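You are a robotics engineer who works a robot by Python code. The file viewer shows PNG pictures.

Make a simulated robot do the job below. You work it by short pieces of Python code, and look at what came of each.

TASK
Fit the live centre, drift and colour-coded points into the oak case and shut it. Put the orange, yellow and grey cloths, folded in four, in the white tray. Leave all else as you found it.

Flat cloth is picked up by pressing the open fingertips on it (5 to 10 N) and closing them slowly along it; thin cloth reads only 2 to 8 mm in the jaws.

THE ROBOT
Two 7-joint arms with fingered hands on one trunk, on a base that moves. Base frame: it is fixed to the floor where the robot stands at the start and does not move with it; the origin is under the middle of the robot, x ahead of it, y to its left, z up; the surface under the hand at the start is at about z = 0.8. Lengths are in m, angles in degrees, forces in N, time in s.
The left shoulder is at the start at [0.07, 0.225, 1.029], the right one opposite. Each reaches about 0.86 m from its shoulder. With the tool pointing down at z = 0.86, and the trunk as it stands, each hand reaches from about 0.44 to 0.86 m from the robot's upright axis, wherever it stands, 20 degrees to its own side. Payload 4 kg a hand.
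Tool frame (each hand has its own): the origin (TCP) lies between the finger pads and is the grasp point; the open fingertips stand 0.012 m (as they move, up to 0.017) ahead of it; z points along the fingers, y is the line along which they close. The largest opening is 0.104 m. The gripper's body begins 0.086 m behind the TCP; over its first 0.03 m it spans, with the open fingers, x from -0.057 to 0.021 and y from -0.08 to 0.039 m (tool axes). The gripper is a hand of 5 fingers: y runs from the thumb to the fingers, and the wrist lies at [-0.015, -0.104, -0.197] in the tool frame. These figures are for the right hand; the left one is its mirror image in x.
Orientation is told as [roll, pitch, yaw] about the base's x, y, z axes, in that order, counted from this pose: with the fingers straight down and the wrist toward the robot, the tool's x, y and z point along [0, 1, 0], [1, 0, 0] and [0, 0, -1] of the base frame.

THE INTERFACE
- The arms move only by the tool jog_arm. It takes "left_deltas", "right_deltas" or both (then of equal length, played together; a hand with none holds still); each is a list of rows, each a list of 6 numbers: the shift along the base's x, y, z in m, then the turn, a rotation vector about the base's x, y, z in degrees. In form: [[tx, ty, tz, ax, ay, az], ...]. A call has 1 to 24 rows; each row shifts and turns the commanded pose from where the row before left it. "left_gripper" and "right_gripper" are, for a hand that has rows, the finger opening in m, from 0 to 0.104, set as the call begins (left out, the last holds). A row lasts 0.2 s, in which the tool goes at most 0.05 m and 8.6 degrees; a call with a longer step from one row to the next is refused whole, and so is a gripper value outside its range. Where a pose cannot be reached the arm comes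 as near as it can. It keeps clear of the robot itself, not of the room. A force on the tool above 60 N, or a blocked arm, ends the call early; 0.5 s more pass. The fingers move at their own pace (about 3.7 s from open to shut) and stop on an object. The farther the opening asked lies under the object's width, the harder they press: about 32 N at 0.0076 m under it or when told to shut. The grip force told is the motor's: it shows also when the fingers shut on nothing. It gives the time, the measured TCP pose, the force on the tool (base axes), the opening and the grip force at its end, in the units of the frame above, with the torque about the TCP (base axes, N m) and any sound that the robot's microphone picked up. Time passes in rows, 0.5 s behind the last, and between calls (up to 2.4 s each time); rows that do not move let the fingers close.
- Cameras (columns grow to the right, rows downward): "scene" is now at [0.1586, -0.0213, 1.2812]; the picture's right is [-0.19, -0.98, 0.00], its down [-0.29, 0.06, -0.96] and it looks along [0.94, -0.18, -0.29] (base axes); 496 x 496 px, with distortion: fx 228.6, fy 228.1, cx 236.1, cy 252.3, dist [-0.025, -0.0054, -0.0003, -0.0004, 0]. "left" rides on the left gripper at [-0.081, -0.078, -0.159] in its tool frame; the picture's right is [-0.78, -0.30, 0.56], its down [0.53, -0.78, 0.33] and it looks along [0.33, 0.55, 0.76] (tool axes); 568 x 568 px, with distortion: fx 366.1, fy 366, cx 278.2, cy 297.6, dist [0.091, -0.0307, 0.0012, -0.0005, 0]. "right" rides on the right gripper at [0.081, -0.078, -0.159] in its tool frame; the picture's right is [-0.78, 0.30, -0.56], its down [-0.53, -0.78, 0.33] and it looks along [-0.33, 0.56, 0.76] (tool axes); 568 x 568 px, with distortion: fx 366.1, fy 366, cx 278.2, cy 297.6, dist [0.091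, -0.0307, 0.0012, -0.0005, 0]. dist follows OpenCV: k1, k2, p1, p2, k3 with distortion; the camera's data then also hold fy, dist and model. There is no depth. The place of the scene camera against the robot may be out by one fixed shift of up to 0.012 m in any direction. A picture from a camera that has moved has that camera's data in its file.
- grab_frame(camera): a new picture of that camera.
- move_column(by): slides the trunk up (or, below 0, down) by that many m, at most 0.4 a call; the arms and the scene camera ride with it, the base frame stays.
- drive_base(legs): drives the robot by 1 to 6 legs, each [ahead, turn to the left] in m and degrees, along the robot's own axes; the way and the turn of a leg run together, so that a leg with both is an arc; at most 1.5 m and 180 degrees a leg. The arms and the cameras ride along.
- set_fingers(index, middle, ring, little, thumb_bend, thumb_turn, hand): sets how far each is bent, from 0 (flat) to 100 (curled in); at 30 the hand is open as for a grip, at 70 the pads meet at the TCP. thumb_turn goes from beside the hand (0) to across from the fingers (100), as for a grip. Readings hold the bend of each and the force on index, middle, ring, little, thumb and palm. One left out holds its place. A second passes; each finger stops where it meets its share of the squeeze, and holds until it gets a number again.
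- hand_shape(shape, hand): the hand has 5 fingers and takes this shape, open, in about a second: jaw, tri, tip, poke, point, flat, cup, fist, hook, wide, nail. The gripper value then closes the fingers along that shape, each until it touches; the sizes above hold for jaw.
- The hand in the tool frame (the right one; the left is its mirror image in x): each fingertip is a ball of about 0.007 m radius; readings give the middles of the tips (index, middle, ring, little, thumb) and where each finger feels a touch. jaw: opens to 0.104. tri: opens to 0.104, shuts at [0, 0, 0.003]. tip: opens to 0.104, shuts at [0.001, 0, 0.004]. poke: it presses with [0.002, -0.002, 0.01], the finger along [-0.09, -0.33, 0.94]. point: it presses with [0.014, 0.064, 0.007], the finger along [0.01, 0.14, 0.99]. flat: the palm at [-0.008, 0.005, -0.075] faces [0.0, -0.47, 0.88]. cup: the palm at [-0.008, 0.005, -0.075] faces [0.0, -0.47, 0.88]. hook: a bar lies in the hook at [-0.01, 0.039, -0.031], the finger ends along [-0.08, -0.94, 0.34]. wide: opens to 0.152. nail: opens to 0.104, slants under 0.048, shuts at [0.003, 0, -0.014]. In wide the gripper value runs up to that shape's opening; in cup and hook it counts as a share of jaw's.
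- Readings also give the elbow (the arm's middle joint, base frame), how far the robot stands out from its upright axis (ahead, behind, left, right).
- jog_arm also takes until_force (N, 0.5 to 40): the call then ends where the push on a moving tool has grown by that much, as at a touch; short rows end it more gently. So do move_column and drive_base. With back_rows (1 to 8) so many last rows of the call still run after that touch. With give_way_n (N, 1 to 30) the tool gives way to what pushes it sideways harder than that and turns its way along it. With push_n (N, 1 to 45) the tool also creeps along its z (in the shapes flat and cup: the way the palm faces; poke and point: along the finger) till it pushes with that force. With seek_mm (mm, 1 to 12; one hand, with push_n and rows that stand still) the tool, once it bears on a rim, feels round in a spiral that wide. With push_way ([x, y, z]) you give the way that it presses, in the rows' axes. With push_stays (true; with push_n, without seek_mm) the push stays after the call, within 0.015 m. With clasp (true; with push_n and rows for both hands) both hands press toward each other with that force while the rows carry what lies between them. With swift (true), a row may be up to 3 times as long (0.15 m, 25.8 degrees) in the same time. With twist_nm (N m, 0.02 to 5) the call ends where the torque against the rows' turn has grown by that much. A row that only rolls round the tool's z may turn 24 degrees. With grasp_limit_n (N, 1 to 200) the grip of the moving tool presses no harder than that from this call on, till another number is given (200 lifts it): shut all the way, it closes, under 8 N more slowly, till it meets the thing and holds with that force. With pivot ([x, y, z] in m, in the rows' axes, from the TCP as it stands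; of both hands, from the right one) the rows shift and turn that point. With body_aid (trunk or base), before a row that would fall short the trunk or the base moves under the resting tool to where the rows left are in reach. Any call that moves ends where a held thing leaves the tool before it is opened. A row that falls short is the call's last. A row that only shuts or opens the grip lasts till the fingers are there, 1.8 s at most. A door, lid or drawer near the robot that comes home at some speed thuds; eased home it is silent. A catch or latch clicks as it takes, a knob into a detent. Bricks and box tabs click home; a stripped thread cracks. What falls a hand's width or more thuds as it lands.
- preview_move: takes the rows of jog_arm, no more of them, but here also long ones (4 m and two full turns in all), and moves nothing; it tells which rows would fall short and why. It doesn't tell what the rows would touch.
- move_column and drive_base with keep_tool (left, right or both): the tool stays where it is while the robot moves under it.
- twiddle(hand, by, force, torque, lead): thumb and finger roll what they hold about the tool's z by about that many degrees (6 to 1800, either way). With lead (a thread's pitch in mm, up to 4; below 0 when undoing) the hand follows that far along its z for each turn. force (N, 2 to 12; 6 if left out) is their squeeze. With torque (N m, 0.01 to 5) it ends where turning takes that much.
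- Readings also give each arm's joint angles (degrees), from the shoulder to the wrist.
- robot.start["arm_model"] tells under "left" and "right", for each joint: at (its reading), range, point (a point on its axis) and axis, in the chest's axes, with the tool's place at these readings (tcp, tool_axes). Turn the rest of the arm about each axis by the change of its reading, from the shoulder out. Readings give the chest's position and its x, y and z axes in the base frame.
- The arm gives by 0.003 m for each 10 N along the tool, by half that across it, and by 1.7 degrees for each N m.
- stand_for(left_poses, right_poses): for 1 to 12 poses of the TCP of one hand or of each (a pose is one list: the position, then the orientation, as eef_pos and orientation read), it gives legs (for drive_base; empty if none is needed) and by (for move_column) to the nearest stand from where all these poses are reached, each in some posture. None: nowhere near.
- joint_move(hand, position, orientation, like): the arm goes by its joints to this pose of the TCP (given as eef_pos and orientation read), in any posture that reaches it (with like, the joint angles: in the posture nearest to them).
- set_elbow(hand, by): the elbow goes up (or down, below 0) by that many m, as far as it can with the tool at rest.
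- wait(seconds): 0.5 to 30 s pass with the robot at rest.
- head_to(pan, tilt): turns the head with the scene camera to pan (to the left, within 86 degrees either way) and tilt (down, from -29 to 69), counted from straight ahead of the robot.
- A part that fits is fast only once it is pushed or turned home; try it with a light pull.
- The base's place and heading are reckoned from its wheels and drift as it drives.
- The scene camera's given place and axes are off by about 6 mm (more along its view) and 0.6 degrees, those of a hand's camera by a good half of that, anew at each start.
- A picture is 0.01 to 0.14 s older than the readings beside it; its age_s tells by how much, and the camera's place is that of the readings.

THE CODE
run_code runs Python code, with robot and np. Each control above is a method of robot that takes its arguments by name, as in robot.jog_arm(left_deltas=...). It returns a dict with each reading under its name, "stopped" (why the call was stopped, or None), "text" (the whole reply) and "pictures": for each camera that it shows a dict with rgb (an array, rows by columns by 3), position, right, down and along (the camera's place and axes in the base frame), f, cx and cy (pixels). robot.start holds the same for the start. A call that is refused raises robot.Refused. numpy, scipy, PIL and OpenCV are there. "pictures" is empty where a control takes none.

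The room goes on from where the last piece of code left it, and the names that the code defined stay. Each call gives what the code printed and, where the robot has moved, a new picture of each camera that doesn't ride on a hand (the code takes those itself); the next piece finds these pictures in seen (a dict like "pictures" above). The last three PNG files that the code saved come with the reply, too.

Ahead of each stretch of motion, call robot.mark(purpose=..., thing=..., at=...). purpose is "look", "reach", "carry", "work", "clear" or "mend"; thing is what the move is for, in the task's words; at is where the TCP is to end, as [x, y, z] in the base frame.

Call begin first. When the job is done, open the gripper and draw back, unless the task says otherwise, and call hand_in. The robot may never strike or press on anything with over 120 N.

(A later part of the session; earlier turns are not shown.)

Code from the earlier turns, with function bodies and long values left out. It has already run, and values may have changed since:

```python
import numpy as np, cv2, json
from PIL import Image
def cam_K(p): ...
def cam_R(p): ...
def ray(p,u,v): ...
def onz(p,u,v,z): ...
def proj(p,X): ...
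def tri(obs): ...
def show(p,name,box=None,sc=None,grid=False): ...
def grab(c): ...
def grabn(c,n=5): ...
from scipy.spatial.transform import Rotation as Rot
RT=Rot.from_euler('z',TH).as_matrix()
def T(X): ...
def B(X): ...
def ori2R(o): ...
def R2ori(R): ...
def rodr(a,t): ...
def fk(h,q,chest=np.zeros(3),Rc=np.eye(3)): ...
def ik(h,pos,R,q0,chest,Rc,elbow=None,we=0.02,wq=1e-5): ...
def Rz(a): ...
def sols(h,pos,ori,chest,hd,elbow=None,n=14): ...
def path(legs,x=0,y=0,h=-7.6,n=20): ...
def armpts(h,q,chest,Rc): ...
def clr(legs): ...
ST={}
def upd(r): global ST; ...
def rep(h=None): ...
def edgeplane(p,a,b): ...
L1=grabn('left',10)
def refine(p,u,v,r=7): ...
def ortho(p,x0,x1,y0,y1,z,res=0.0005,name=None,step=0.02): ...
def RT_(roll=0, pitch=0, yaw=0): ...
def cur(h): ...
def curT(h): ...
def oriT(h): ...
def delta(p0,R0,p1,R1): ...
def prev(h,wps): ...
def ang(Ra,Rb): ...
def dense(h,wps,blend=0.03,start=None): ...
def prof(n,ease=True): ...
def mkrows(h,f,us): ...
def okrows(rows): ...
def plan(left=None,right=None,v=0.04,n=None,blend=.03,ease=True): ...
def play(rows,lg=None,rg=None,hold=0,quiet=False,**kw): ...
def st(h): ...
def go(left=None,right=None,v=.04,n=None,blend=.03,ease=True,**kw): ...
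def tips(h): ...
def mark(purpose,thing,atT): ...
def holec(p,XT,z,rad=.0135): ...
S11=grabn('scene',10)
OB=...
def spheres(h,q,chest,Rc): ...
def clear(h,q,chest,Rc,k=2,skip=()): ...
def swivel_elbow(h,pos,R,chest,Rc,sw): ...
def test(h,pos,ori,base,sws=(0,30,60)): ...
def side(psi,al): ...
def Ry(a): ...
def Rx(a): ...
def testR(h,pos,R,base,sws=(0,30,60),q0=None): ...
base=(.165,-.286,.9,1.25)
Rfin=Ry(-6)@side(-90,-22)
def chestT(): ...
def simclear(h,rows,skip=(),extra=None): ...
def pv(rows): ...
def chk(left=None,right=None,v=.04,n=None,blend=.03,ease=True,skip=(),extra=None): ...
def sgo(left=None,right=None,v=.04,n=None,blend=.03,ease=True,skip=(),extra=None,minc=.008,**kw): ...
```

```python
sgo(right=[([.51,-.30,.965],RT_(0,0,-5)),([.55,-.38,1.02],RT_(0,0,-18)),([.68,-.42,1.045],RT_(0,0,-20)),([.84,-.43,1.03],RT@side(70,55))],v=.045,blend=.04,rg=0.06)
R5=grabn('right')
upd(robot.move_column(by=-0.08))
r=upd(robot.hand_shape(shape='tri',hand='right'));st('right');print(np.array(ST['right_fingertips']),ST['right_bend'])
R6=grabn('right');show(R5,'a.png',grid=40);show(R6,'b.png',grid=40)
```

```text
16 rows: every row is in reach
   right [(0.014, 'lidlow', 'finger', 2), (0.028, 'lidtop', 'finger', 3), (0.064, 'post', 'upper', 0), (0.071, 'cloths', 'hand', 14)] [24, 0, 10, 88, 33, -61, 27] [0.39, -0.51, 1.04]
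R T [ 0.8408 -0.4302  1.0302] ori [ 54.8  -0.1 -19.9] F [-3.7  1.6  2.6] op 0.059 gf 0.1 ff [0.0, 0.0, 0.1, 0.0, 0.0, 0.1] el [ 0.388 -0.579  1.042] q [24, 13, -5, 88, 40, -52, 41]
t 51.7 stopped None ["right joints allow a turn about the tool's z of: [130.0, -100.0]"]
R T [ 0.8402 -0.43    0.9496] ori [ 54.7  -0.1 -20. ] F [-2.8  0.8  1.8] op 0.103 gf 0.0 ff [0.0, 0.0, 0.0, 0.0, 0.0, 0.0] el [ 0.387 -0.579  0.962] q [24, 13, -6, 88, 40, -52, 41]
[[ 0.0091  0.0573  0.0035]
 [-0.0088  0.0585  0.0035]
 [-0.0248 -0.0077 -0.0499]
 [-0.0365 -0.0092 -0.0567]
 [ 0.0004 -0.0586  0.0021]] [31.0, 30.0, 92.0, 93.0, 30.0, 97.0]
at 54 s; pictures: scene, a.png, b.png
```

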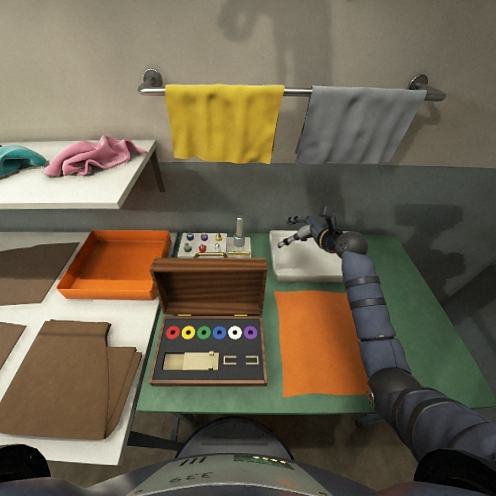

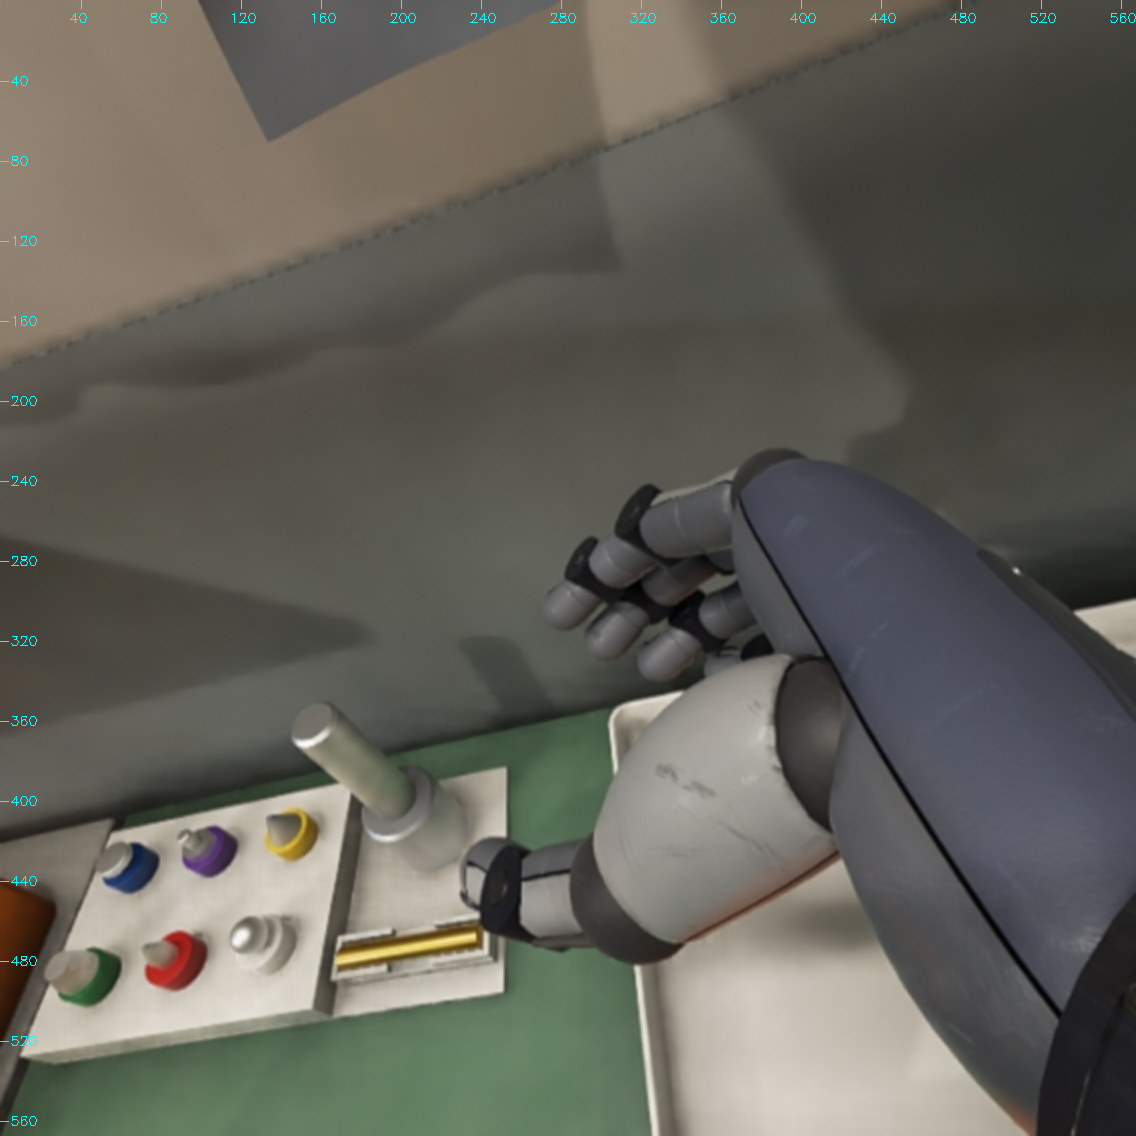

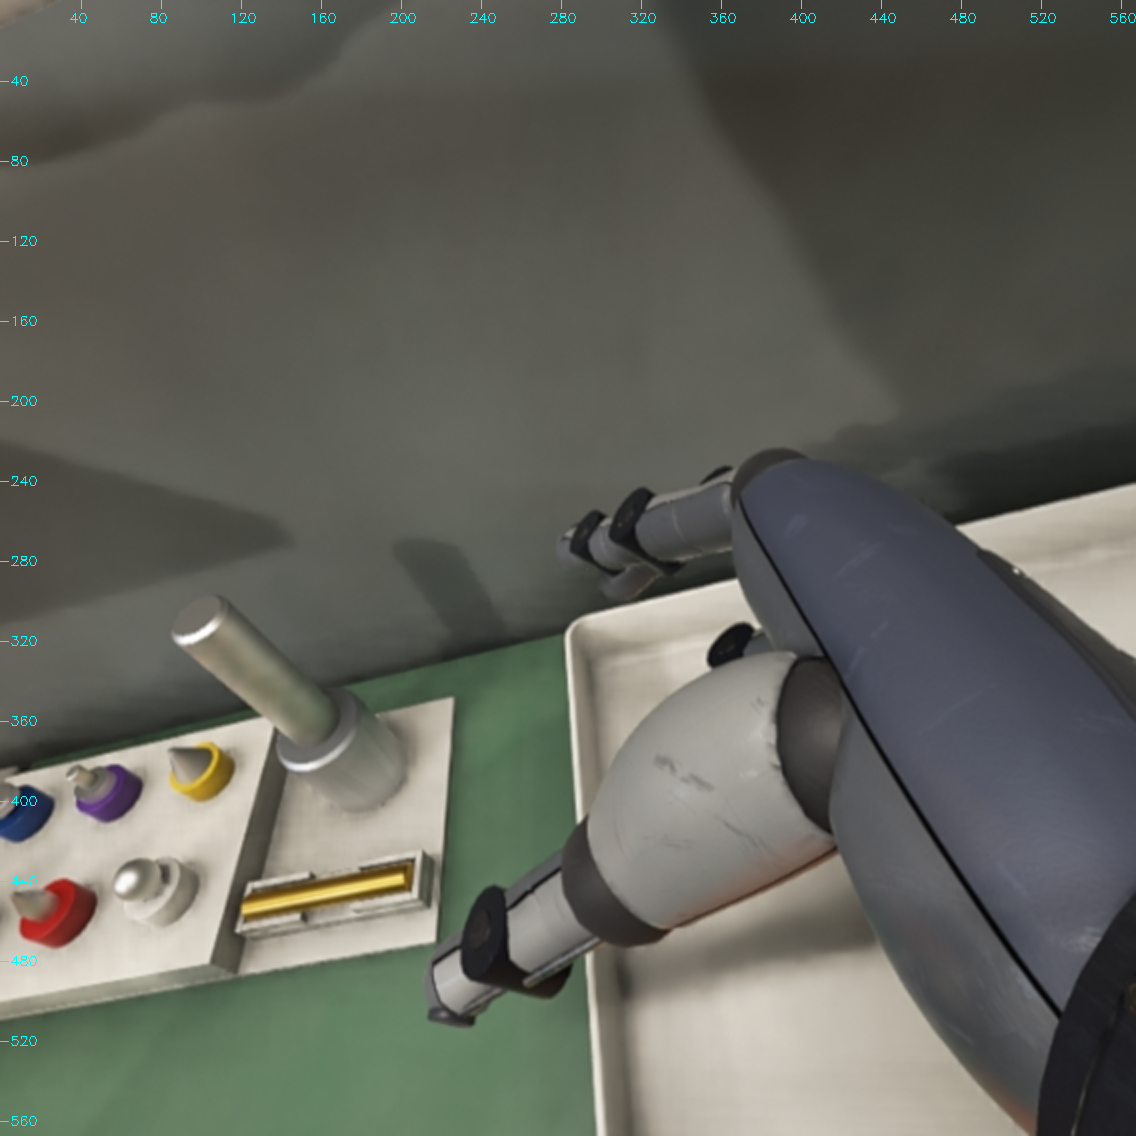

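```python
S12=grabn('scene',8)
show(R5,'a.png',(10,340,270,540),sc=5,grid=10);show(R6,'b.png',(0,290,260,490),sc=5,grid=10)
```

```text
at 54 s; pictures: a.png, b.png
```

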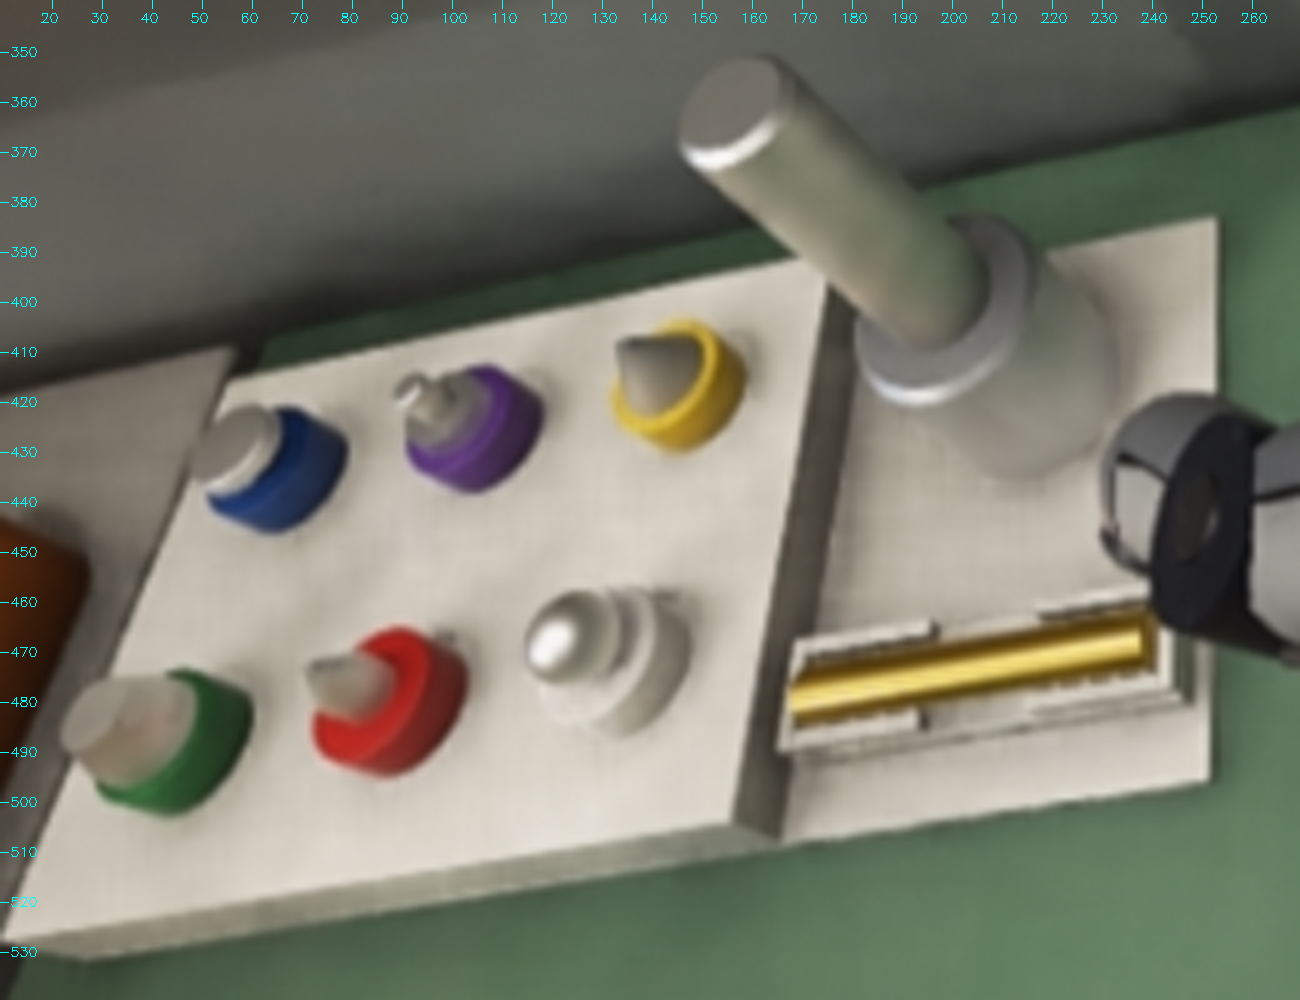

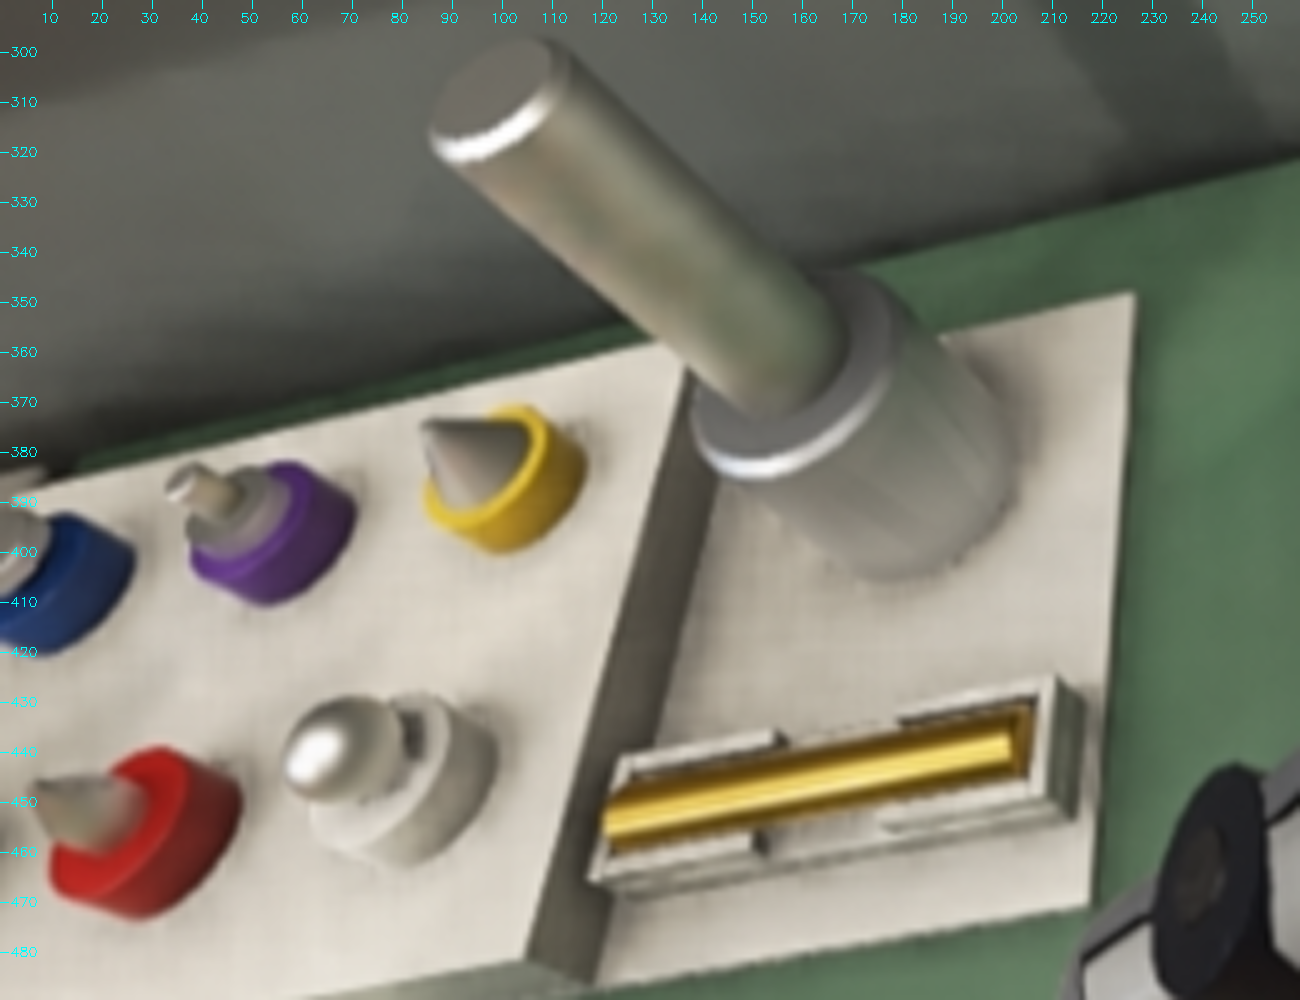

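```python
def t2(n,*obs):
    X,e=tri(list(obs));print(n,T(X),e);return T(X)
t2('ctop',(R5,156,360.5),(R6,98.5,307.5));t2('ctop3',(R5,156,360.5),(R6,98.5,307.5),(S11,238.6,233),(L1,508.7,299.5))
t2('plate br',(R5,253,383),(R6,226.5,348));t2('plate fr',(R5,251.5,496),(R6,217.5,470.5))
t2('block fr top',(R5,155.5,504),(R6,104.5,481));t2('block fr bot',(R5,165.5,507.5),(R6,117,486))
t2('yellow tip',(R5,134,408),(R6,85,375));t2('red tip',(R5,72,473),(R6,7,447));t2('purple tip',(R5,91.5,417),(R6,36,386))
t2('white ball',(R5,124,467),(R6,67.5,439.5))
t2('br in1',(R5,196,463.5),(R6,155,435.5));t2('br in2',(R5,193.5,481.5),(R6,149.5,456))
print(T(R5['position']),T(R6['position']))
ortho(R6,.82,.98,-.35,-.12,.808,res=.0002,name='a.png',step=.01)
ortho(R5,.82,.98,-.35,-.05,.84,res=.0002,name='b.png',step=.01)
ortho(R6,.82,.98,-.35,-.05,.84,res=.0002,name='c.png',step=.01);
```

```text
ctop [ 0.9302 -0.2846  0.9393] [0.0, 0.0]
ctop3 [ 0.9298 -0.2815  0.937 ] [0.0024, 0.0026, 0.0011, 0.0056]
plate br [ 0.9681 -0.3281  0.8026] [0.0001, 0.0001]
plate fr [ 0.8432 -0.3294  0.8025] [0.0, 0.0]
block fr top [ 0.843  -0.2332  0.8224] [0.0001, 0.0001]
block fr bot [ 0.8415 -0.2379  0.8109] [0.0002, 0.0002]
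yellow tip [ 0.9369 -0.2008  0.8522] [0.0005, 0.0005]
red tip [ 0.8748 -0.148   0.8556] [0.0002, 0.0002]
purple tip [ 0.9348 -0.1479  0.8554] [0.0005, 0.0005]
white ball [ 0.8737 -0.2056  0.8494] [0.0003, 0.0003]
br in1 [ 0.8774 -0.2701  0.8168] [0.0001, 0.0001]
br in2 [ 0.8584 -0.2719  0.8207] [0.0005, 0.0005]
[ 0.7381 -0.4816  1.1878] [ 0.7374 -0.4809  1.1074]
at 54 s; pictures: a.png, b.png, c.png
```

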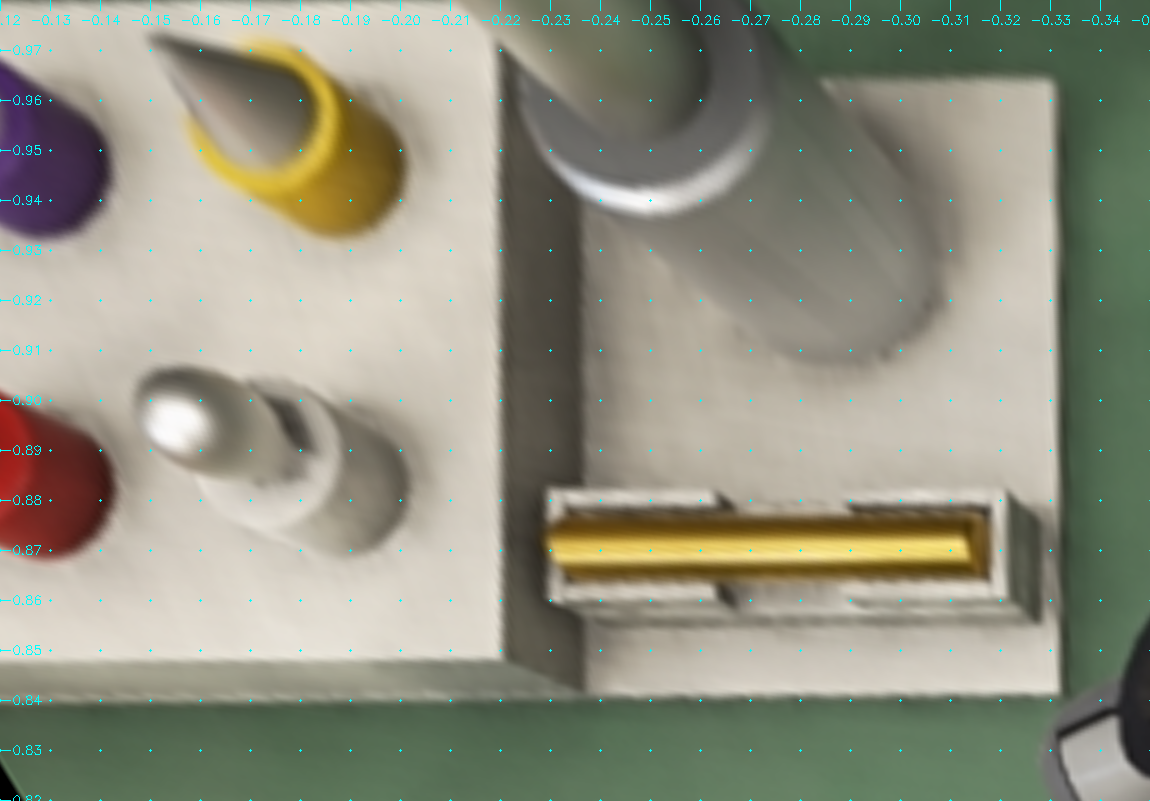

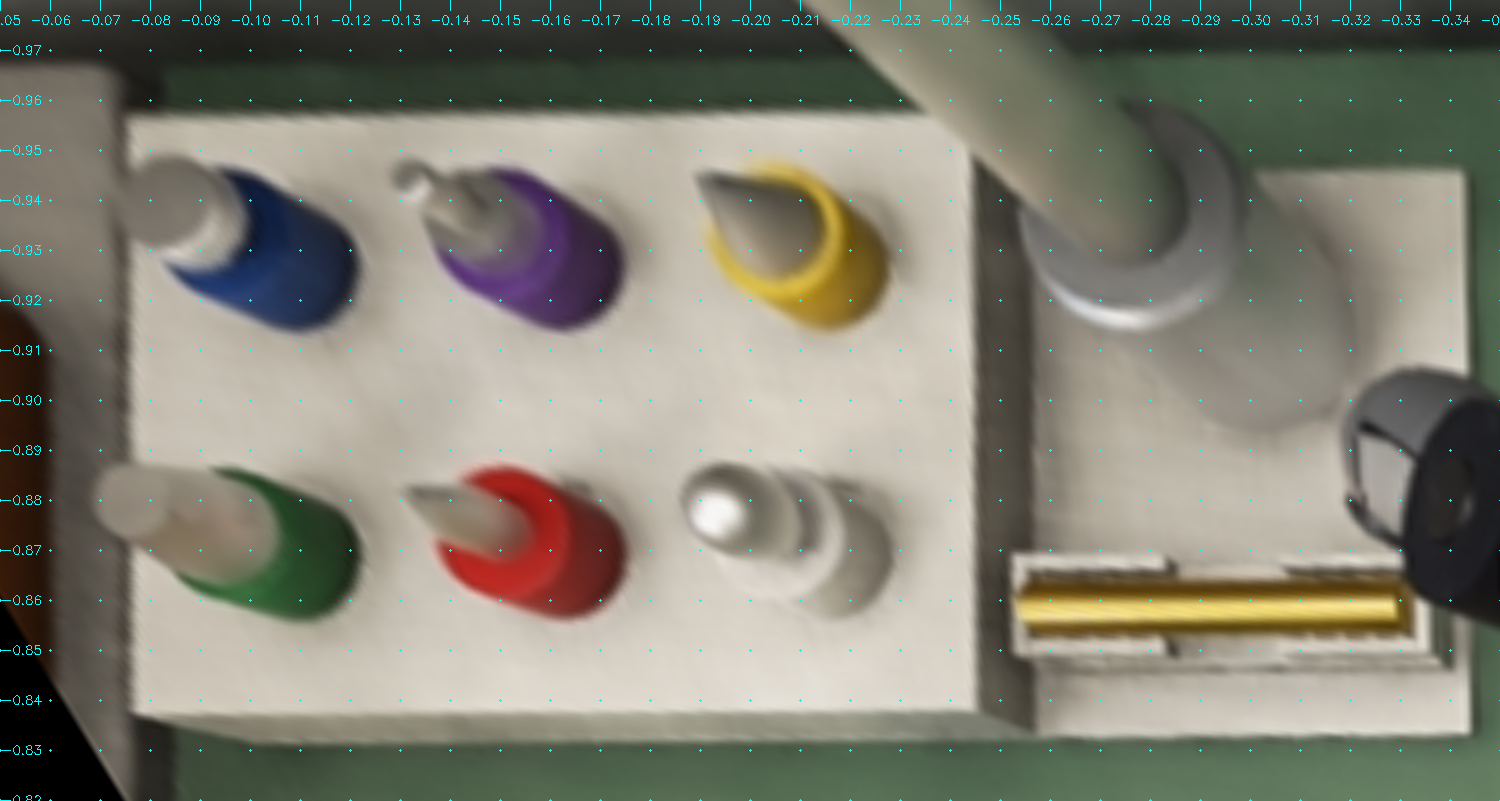

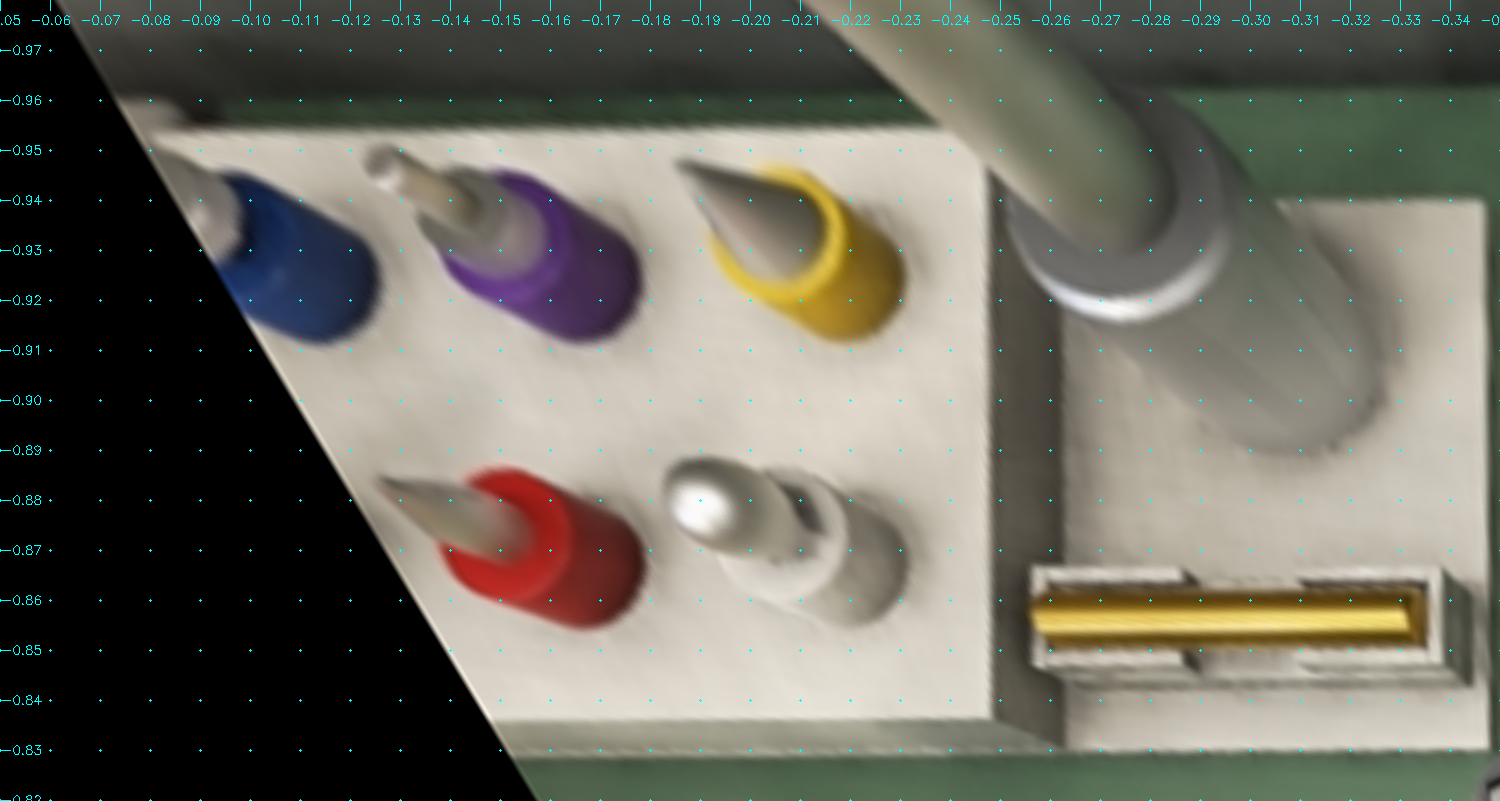

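```python
Rg=side(65,68);G=np.array([.930,-.2855,.873])
sgo(right=[(G-.075*Rg[:,2]+[0,0,.008],RT@Rg),(G-.04*Rg[:,2],RT@Rg)],v=.03,blend=.015,rg=0.06,minc=.003)
R7=grabn('right')
def overlay(p,ptsT,name,box=None,sc=None,grid=20,lines=()):
    im=p['rgb'];box=box or (0,0,im.shape[1],im.shape[0]);x0,y0,x1,y1=box;sc=sc or max(1,int(1150/max(x1-x0,y1-y0)))
    show(p,name,box,sc,grid);o=np.array(Image.open(name))
    f=lambda uv:(int(round((uv[0]-x0+.5)*sc-.5)),int(round((uv[1]-y0+.5)*sc-.5)))
    for X in ptsT: cv2.circle(o,f(proj(p,B(X))),2,(255,0,255),-1)
    for Ln in lines:
        uv=proj(p,B(np.array(Ln)));cv2.polylines(o,[np.array([f(a) for a in uv])],False,(0,255,0),1,cv2.LINE_AA)
    Image.fromarray(o).save(name)
def circ(c,r,ax=(0,0,1),n=40):
    ax=np.array(ax,float);ax/=np.linalg.norm(ax);e1=np.cross(ax,[1,0,0.] if abs(ax[0])<.9 else [0,1,0.]);e1/=np.linalg.norm(e1);e2=np.cross(ax,e1)
    t=np.linspace(0,2*np.pi,n)[:,None];return np.array(c)+r*(np.cos(t)*e1+np.sin(t)*e2)
overlay(R7,tips('right'),'a.png',(100,170,420,490),lines=[circ([.93,-.2855,.854],.02),circ([.93,-.2855,.807],.02),circ([.93,-.2855,.854],.0105),circ([.93,-.2855,.939],.0105)])
```

```text
7 rows: every row is in reach
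   right [(0.016, 'wtray', 'hand', 6), (0.026, 'wall', 'finger', 6), (0.062, 'lidtop', 'fore', 6), (0.063, 'lidlow', 'fore', 6)] [33, -1, -11, 54, 51, -21, 27] [0.44, -0.5, 0.98]
R T [ 0.9137 -0.3188  0.8872] ori [ 67.9   0.1 -25. ] F [-3.5 -0.1  2.3] op 0.0616 gf 0.0 ff [0.0, 0.0, 0.1, 0.1, 0.0, 0.0] el [ 0.444 -0.534  0.991] q [36, 7, -26, 55, 51, -15, 44]
t 56.0 stopped None ["right joints allow a turn about the tool's z of: [90.0, 0.0]"]
at 56 s; pictures: scene, a.png
```

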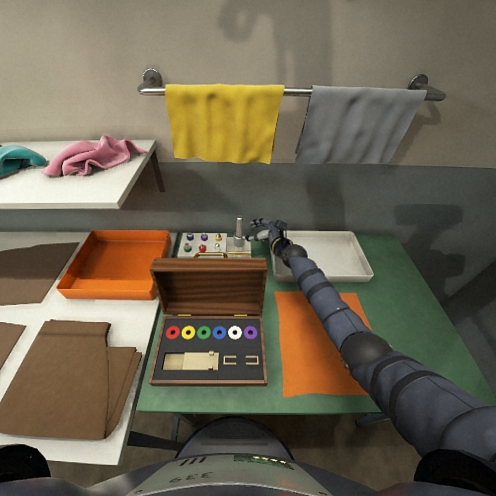

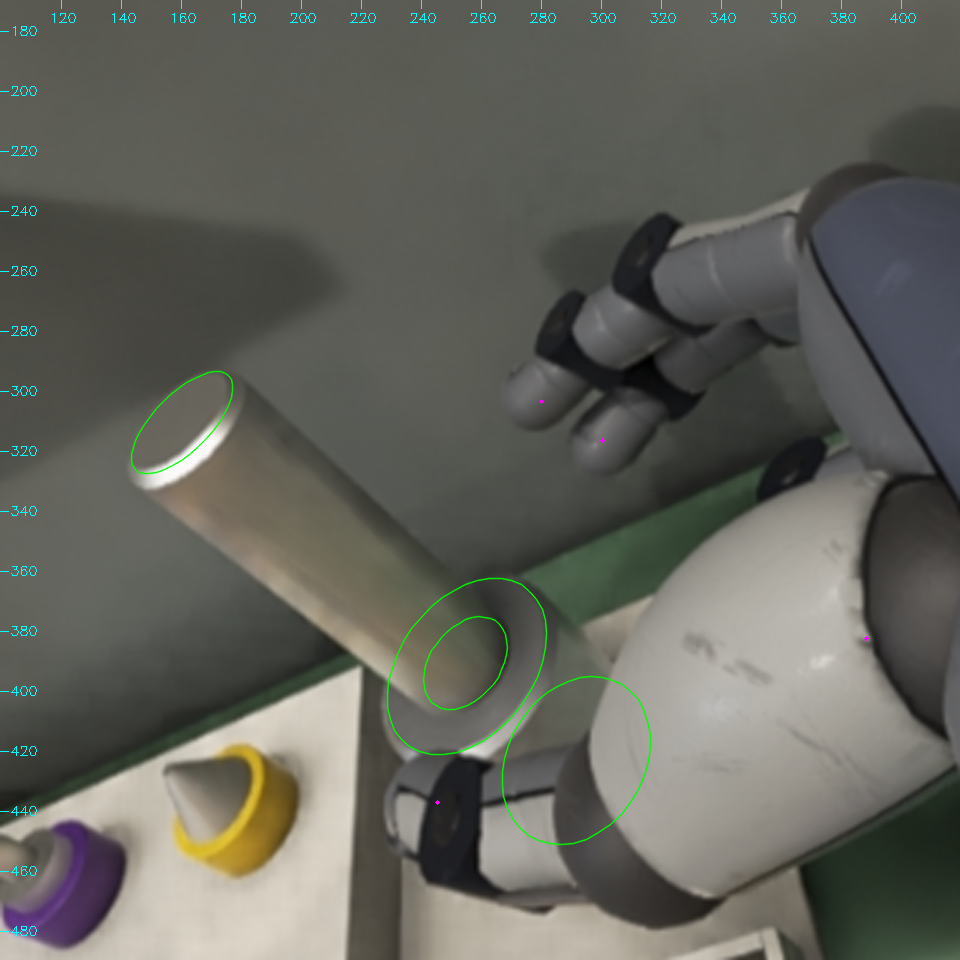

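```python
sgo(right=[(G-.001*Rg[:,2],RT@Rg)],v=.015,minc=.002)
go(right=[(G-.001*Rg[:,2],RT@Rg)],n=1,hold=7,rg=0.0)
print(np.array(ST['right_fingertips']),ST.get('right_touch'))
R8=grabn('right')
overlay(R8,tips('right'),'a.png',(100,170,420,490),lines=[circ([.93,-.2855,.854],.02),circ([.93,-.2855,.939],.0105)])
```

```text
3 rows: every row is in reach
   right [(0.009, 'wtray', 'hand', 1), (0.029, 'wall', 'finger', 2), (0.043, 'lidtop', 'fore', 2), (0.046, 'lidlow', 'fore', 2)] [43, 4, -37, 42, 65, -7, 38] [0.47, -0.51, 1.02]
R T [ 0.9298 -0.2865  0.8736] ori [ 67.9   0.1 -25. ] F [-3.   0.1  1.9] op 0.0616 gf 0.1 ff [0.0, 0.0, 0.1, 0.1, 0.0, 0.0] el [ 0.472 -0.513  1.015] q [42, 4, -35, 42, 64, -7, 38]
t 57.1 stopped None ["right joints allow a turn about the tool's z of: [0.0, 0.0]"]
R T [ 0.9299 -0.2865  0.8723] ori [ 67.8   0.2 -25. ] F [-3.8  1.1  2.7] op 0.014 gf 32.0 ff [16.7, 17.2, 0.0, 0.0, 33.0, 0.1] el [ 0.473 -0.513  1.015] q [42, 4, -36, 42, 64, -8, 37]
t 59.2 stopped None ["right joints allow a turn about the tool's z of: [0.0, 0.0]"]
[[ 0.014   0.0122  0.0038]
 [-0.0084  0.015   0.0031]
 [-0.0253 -0.0074 -0.0592]
 [-0.0361 -0.0086 -0.0648]
 [ 0.0012 -0.0182  0.0028]] [[0.0126, 0.0086, 0.0017], [-0.0066, 0.0116, 0.0027], None, None, [0.0004, -0.0134, 0.0034]]
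at 59 s; pictures: scene, a.png
```

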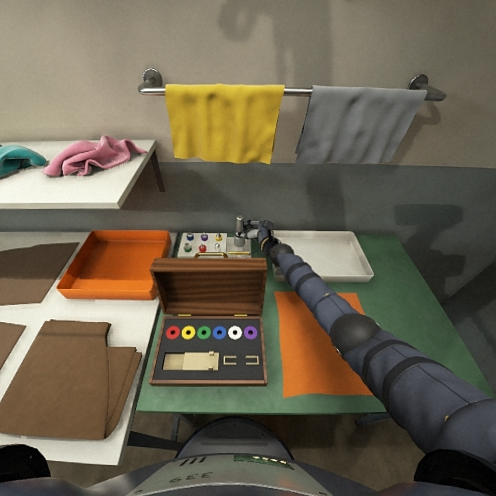

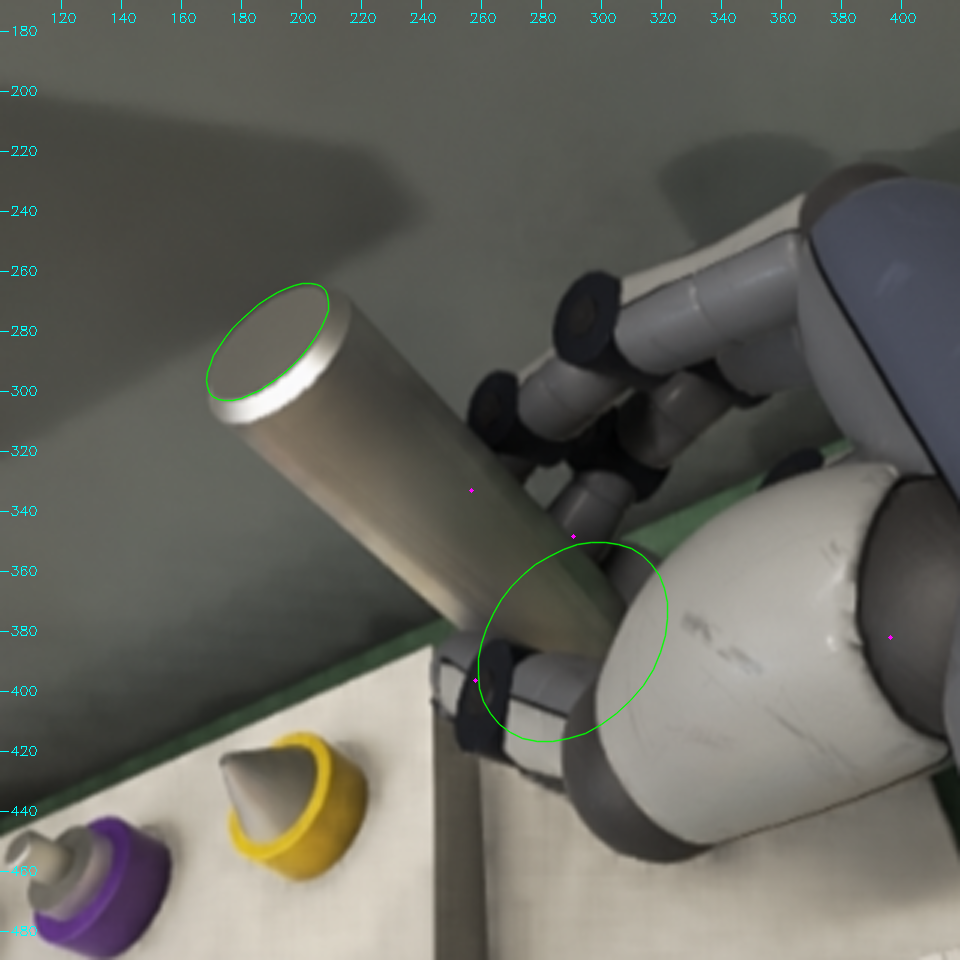

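```python
pT,RTl=curT('right'),RT.T@cur('right')[1]
def intool(XT,h='right'): return (np.array(XT)-curT(h))@(RT.T@cur(h)[1])
def fromtool(Xt,h='right'): return np.array(Xt)@(RT.T@cur(h)[1]).T+curT(h)
C_nose,C_sh,C_top=intool([.93,-.286,.807]),intool([.93,-.286,.854]),intool([.93,-.286,.939])
print(C_nose,C_sh,C_top)
EXC=np.array([[*(C_nose*.7+C_sh*.3),.023],[*(C_sh*.7+C_nose*.3),.023],[*(C_top*.9+C_sh*.1),.012]])
mark('carry','live centre',[.478,-.16,.843])
sgo(right=[([.928,-.288,.925],RT@Rg),([.85,-.35,.95],RT@side(62,58))],v=.025,extra=EXC,skip=('table',),minc=.002)
print(np.array(ST['right_fingertips']))
R9=grabn('right')
def cmodel(): 
    a,b,c=fromtool(C_nose),fromtool(C_sh),fromtool(C_top);return [circ(a,.021,c-a),circ(b,.021,c-a),circ(c,.0105,c-a)]
overlay(R9,tips('right'),'a.png',(100,170,420,490),lines=cmodel())
```

```text
[-0.0603  0.0001  0.0252] [-0.0167 -0.      0.0074] [ 0.062  -0.0003 -0.0247]
8 rows: every row is in reach
   right [(0.019, 'wtray', 'hand', 0), (0.04, 'lidtop', 'fore', 2), (0.043, 'lidlow', 'fore', 1), (0.045, 'wall', 'finger', 0)] [23, 4, -12, 89, 17, -46, 61] [0.39, -0.52, 0.95]
R T [ 0.8516 -0.3489  0.9511] ori [ 58.7  -0.3 -28. ] F [-2.   1.4  1.1] op 0.0 gf 4.5 ff [0.0, 0.1, 0.1, 0.0, 0.0, 0.0] el [ 0.396 -0.564  0.963] q [25, 12, -22, 88, 17, -42, 73]
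t 61.2 stopped stopped in row 8 (right hand): the held thing left the tool; the commanded pose is now the measured one ["right joints allow a turn about the tool's z of: [150.0, -130.0]", 'stopped in row 8 (right hand): the held thing left the tool; the commanded pose is now the measured one']
[[ 0.0093  0.0084  0.0047]
 [-0.0094 -0.0012  0.001 ]
 [-0.025  -0.0072 -0.0567]
 [-0.0363 -0.0091 -0.0628]
 [ 0.0017 -0.0005  0.0013]]
at 61 s; pictures: scene, a.png
```

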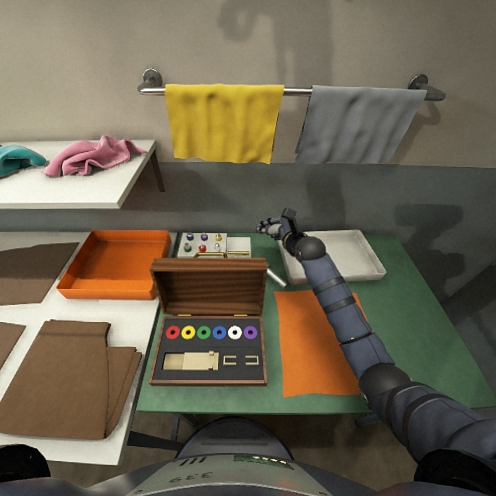

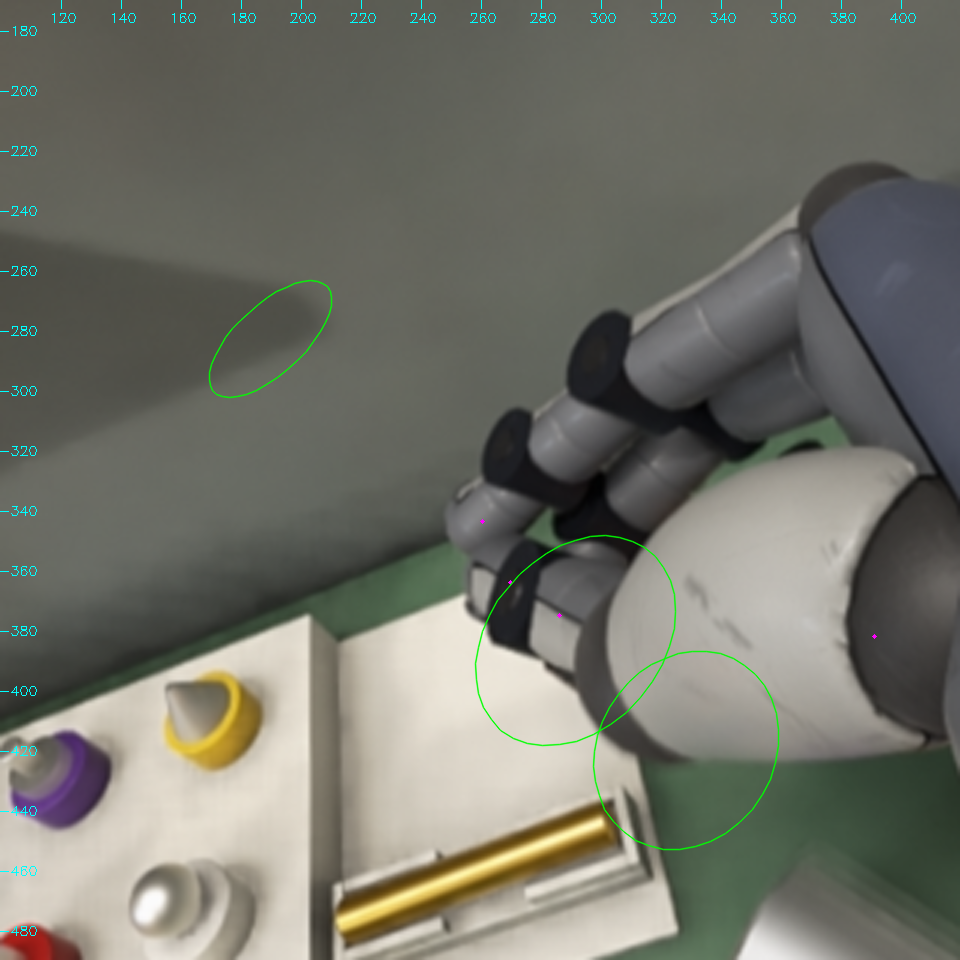

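```python
print(ST['text'][-400:])
S13=grabn('scene',8);R10=grabn('right');L2=grabn('left')
show(S13,'a.png',(170,200,400,320),sc=6,grid=10);show(R10,'b.png',grid=40);show(L2,'c.png',grid=40)
```

```text
50.0, -130.0]
trunk travel left (down, up): [-0.743, 0.197]
robot x, y, heading: [0.2005, -0.2618, 8.4]
stands out: [0.71, 0.27, 0.33, 0.35]
chest position: [0.2017, -0.259, 1.2482]
chest axes: [[0.9895, 0.1445, -0.0006], [-0.1445, 0.9895, 0.0001], [0.0006, 0.0, 1.0]]
head pan, tilt: [0.0, 48.1]
stopped in row 8 (right hand): the held thing left the tool; the commanded pose is now the measured one
at 62 s; pictures: a.png, b.png, c.png
```

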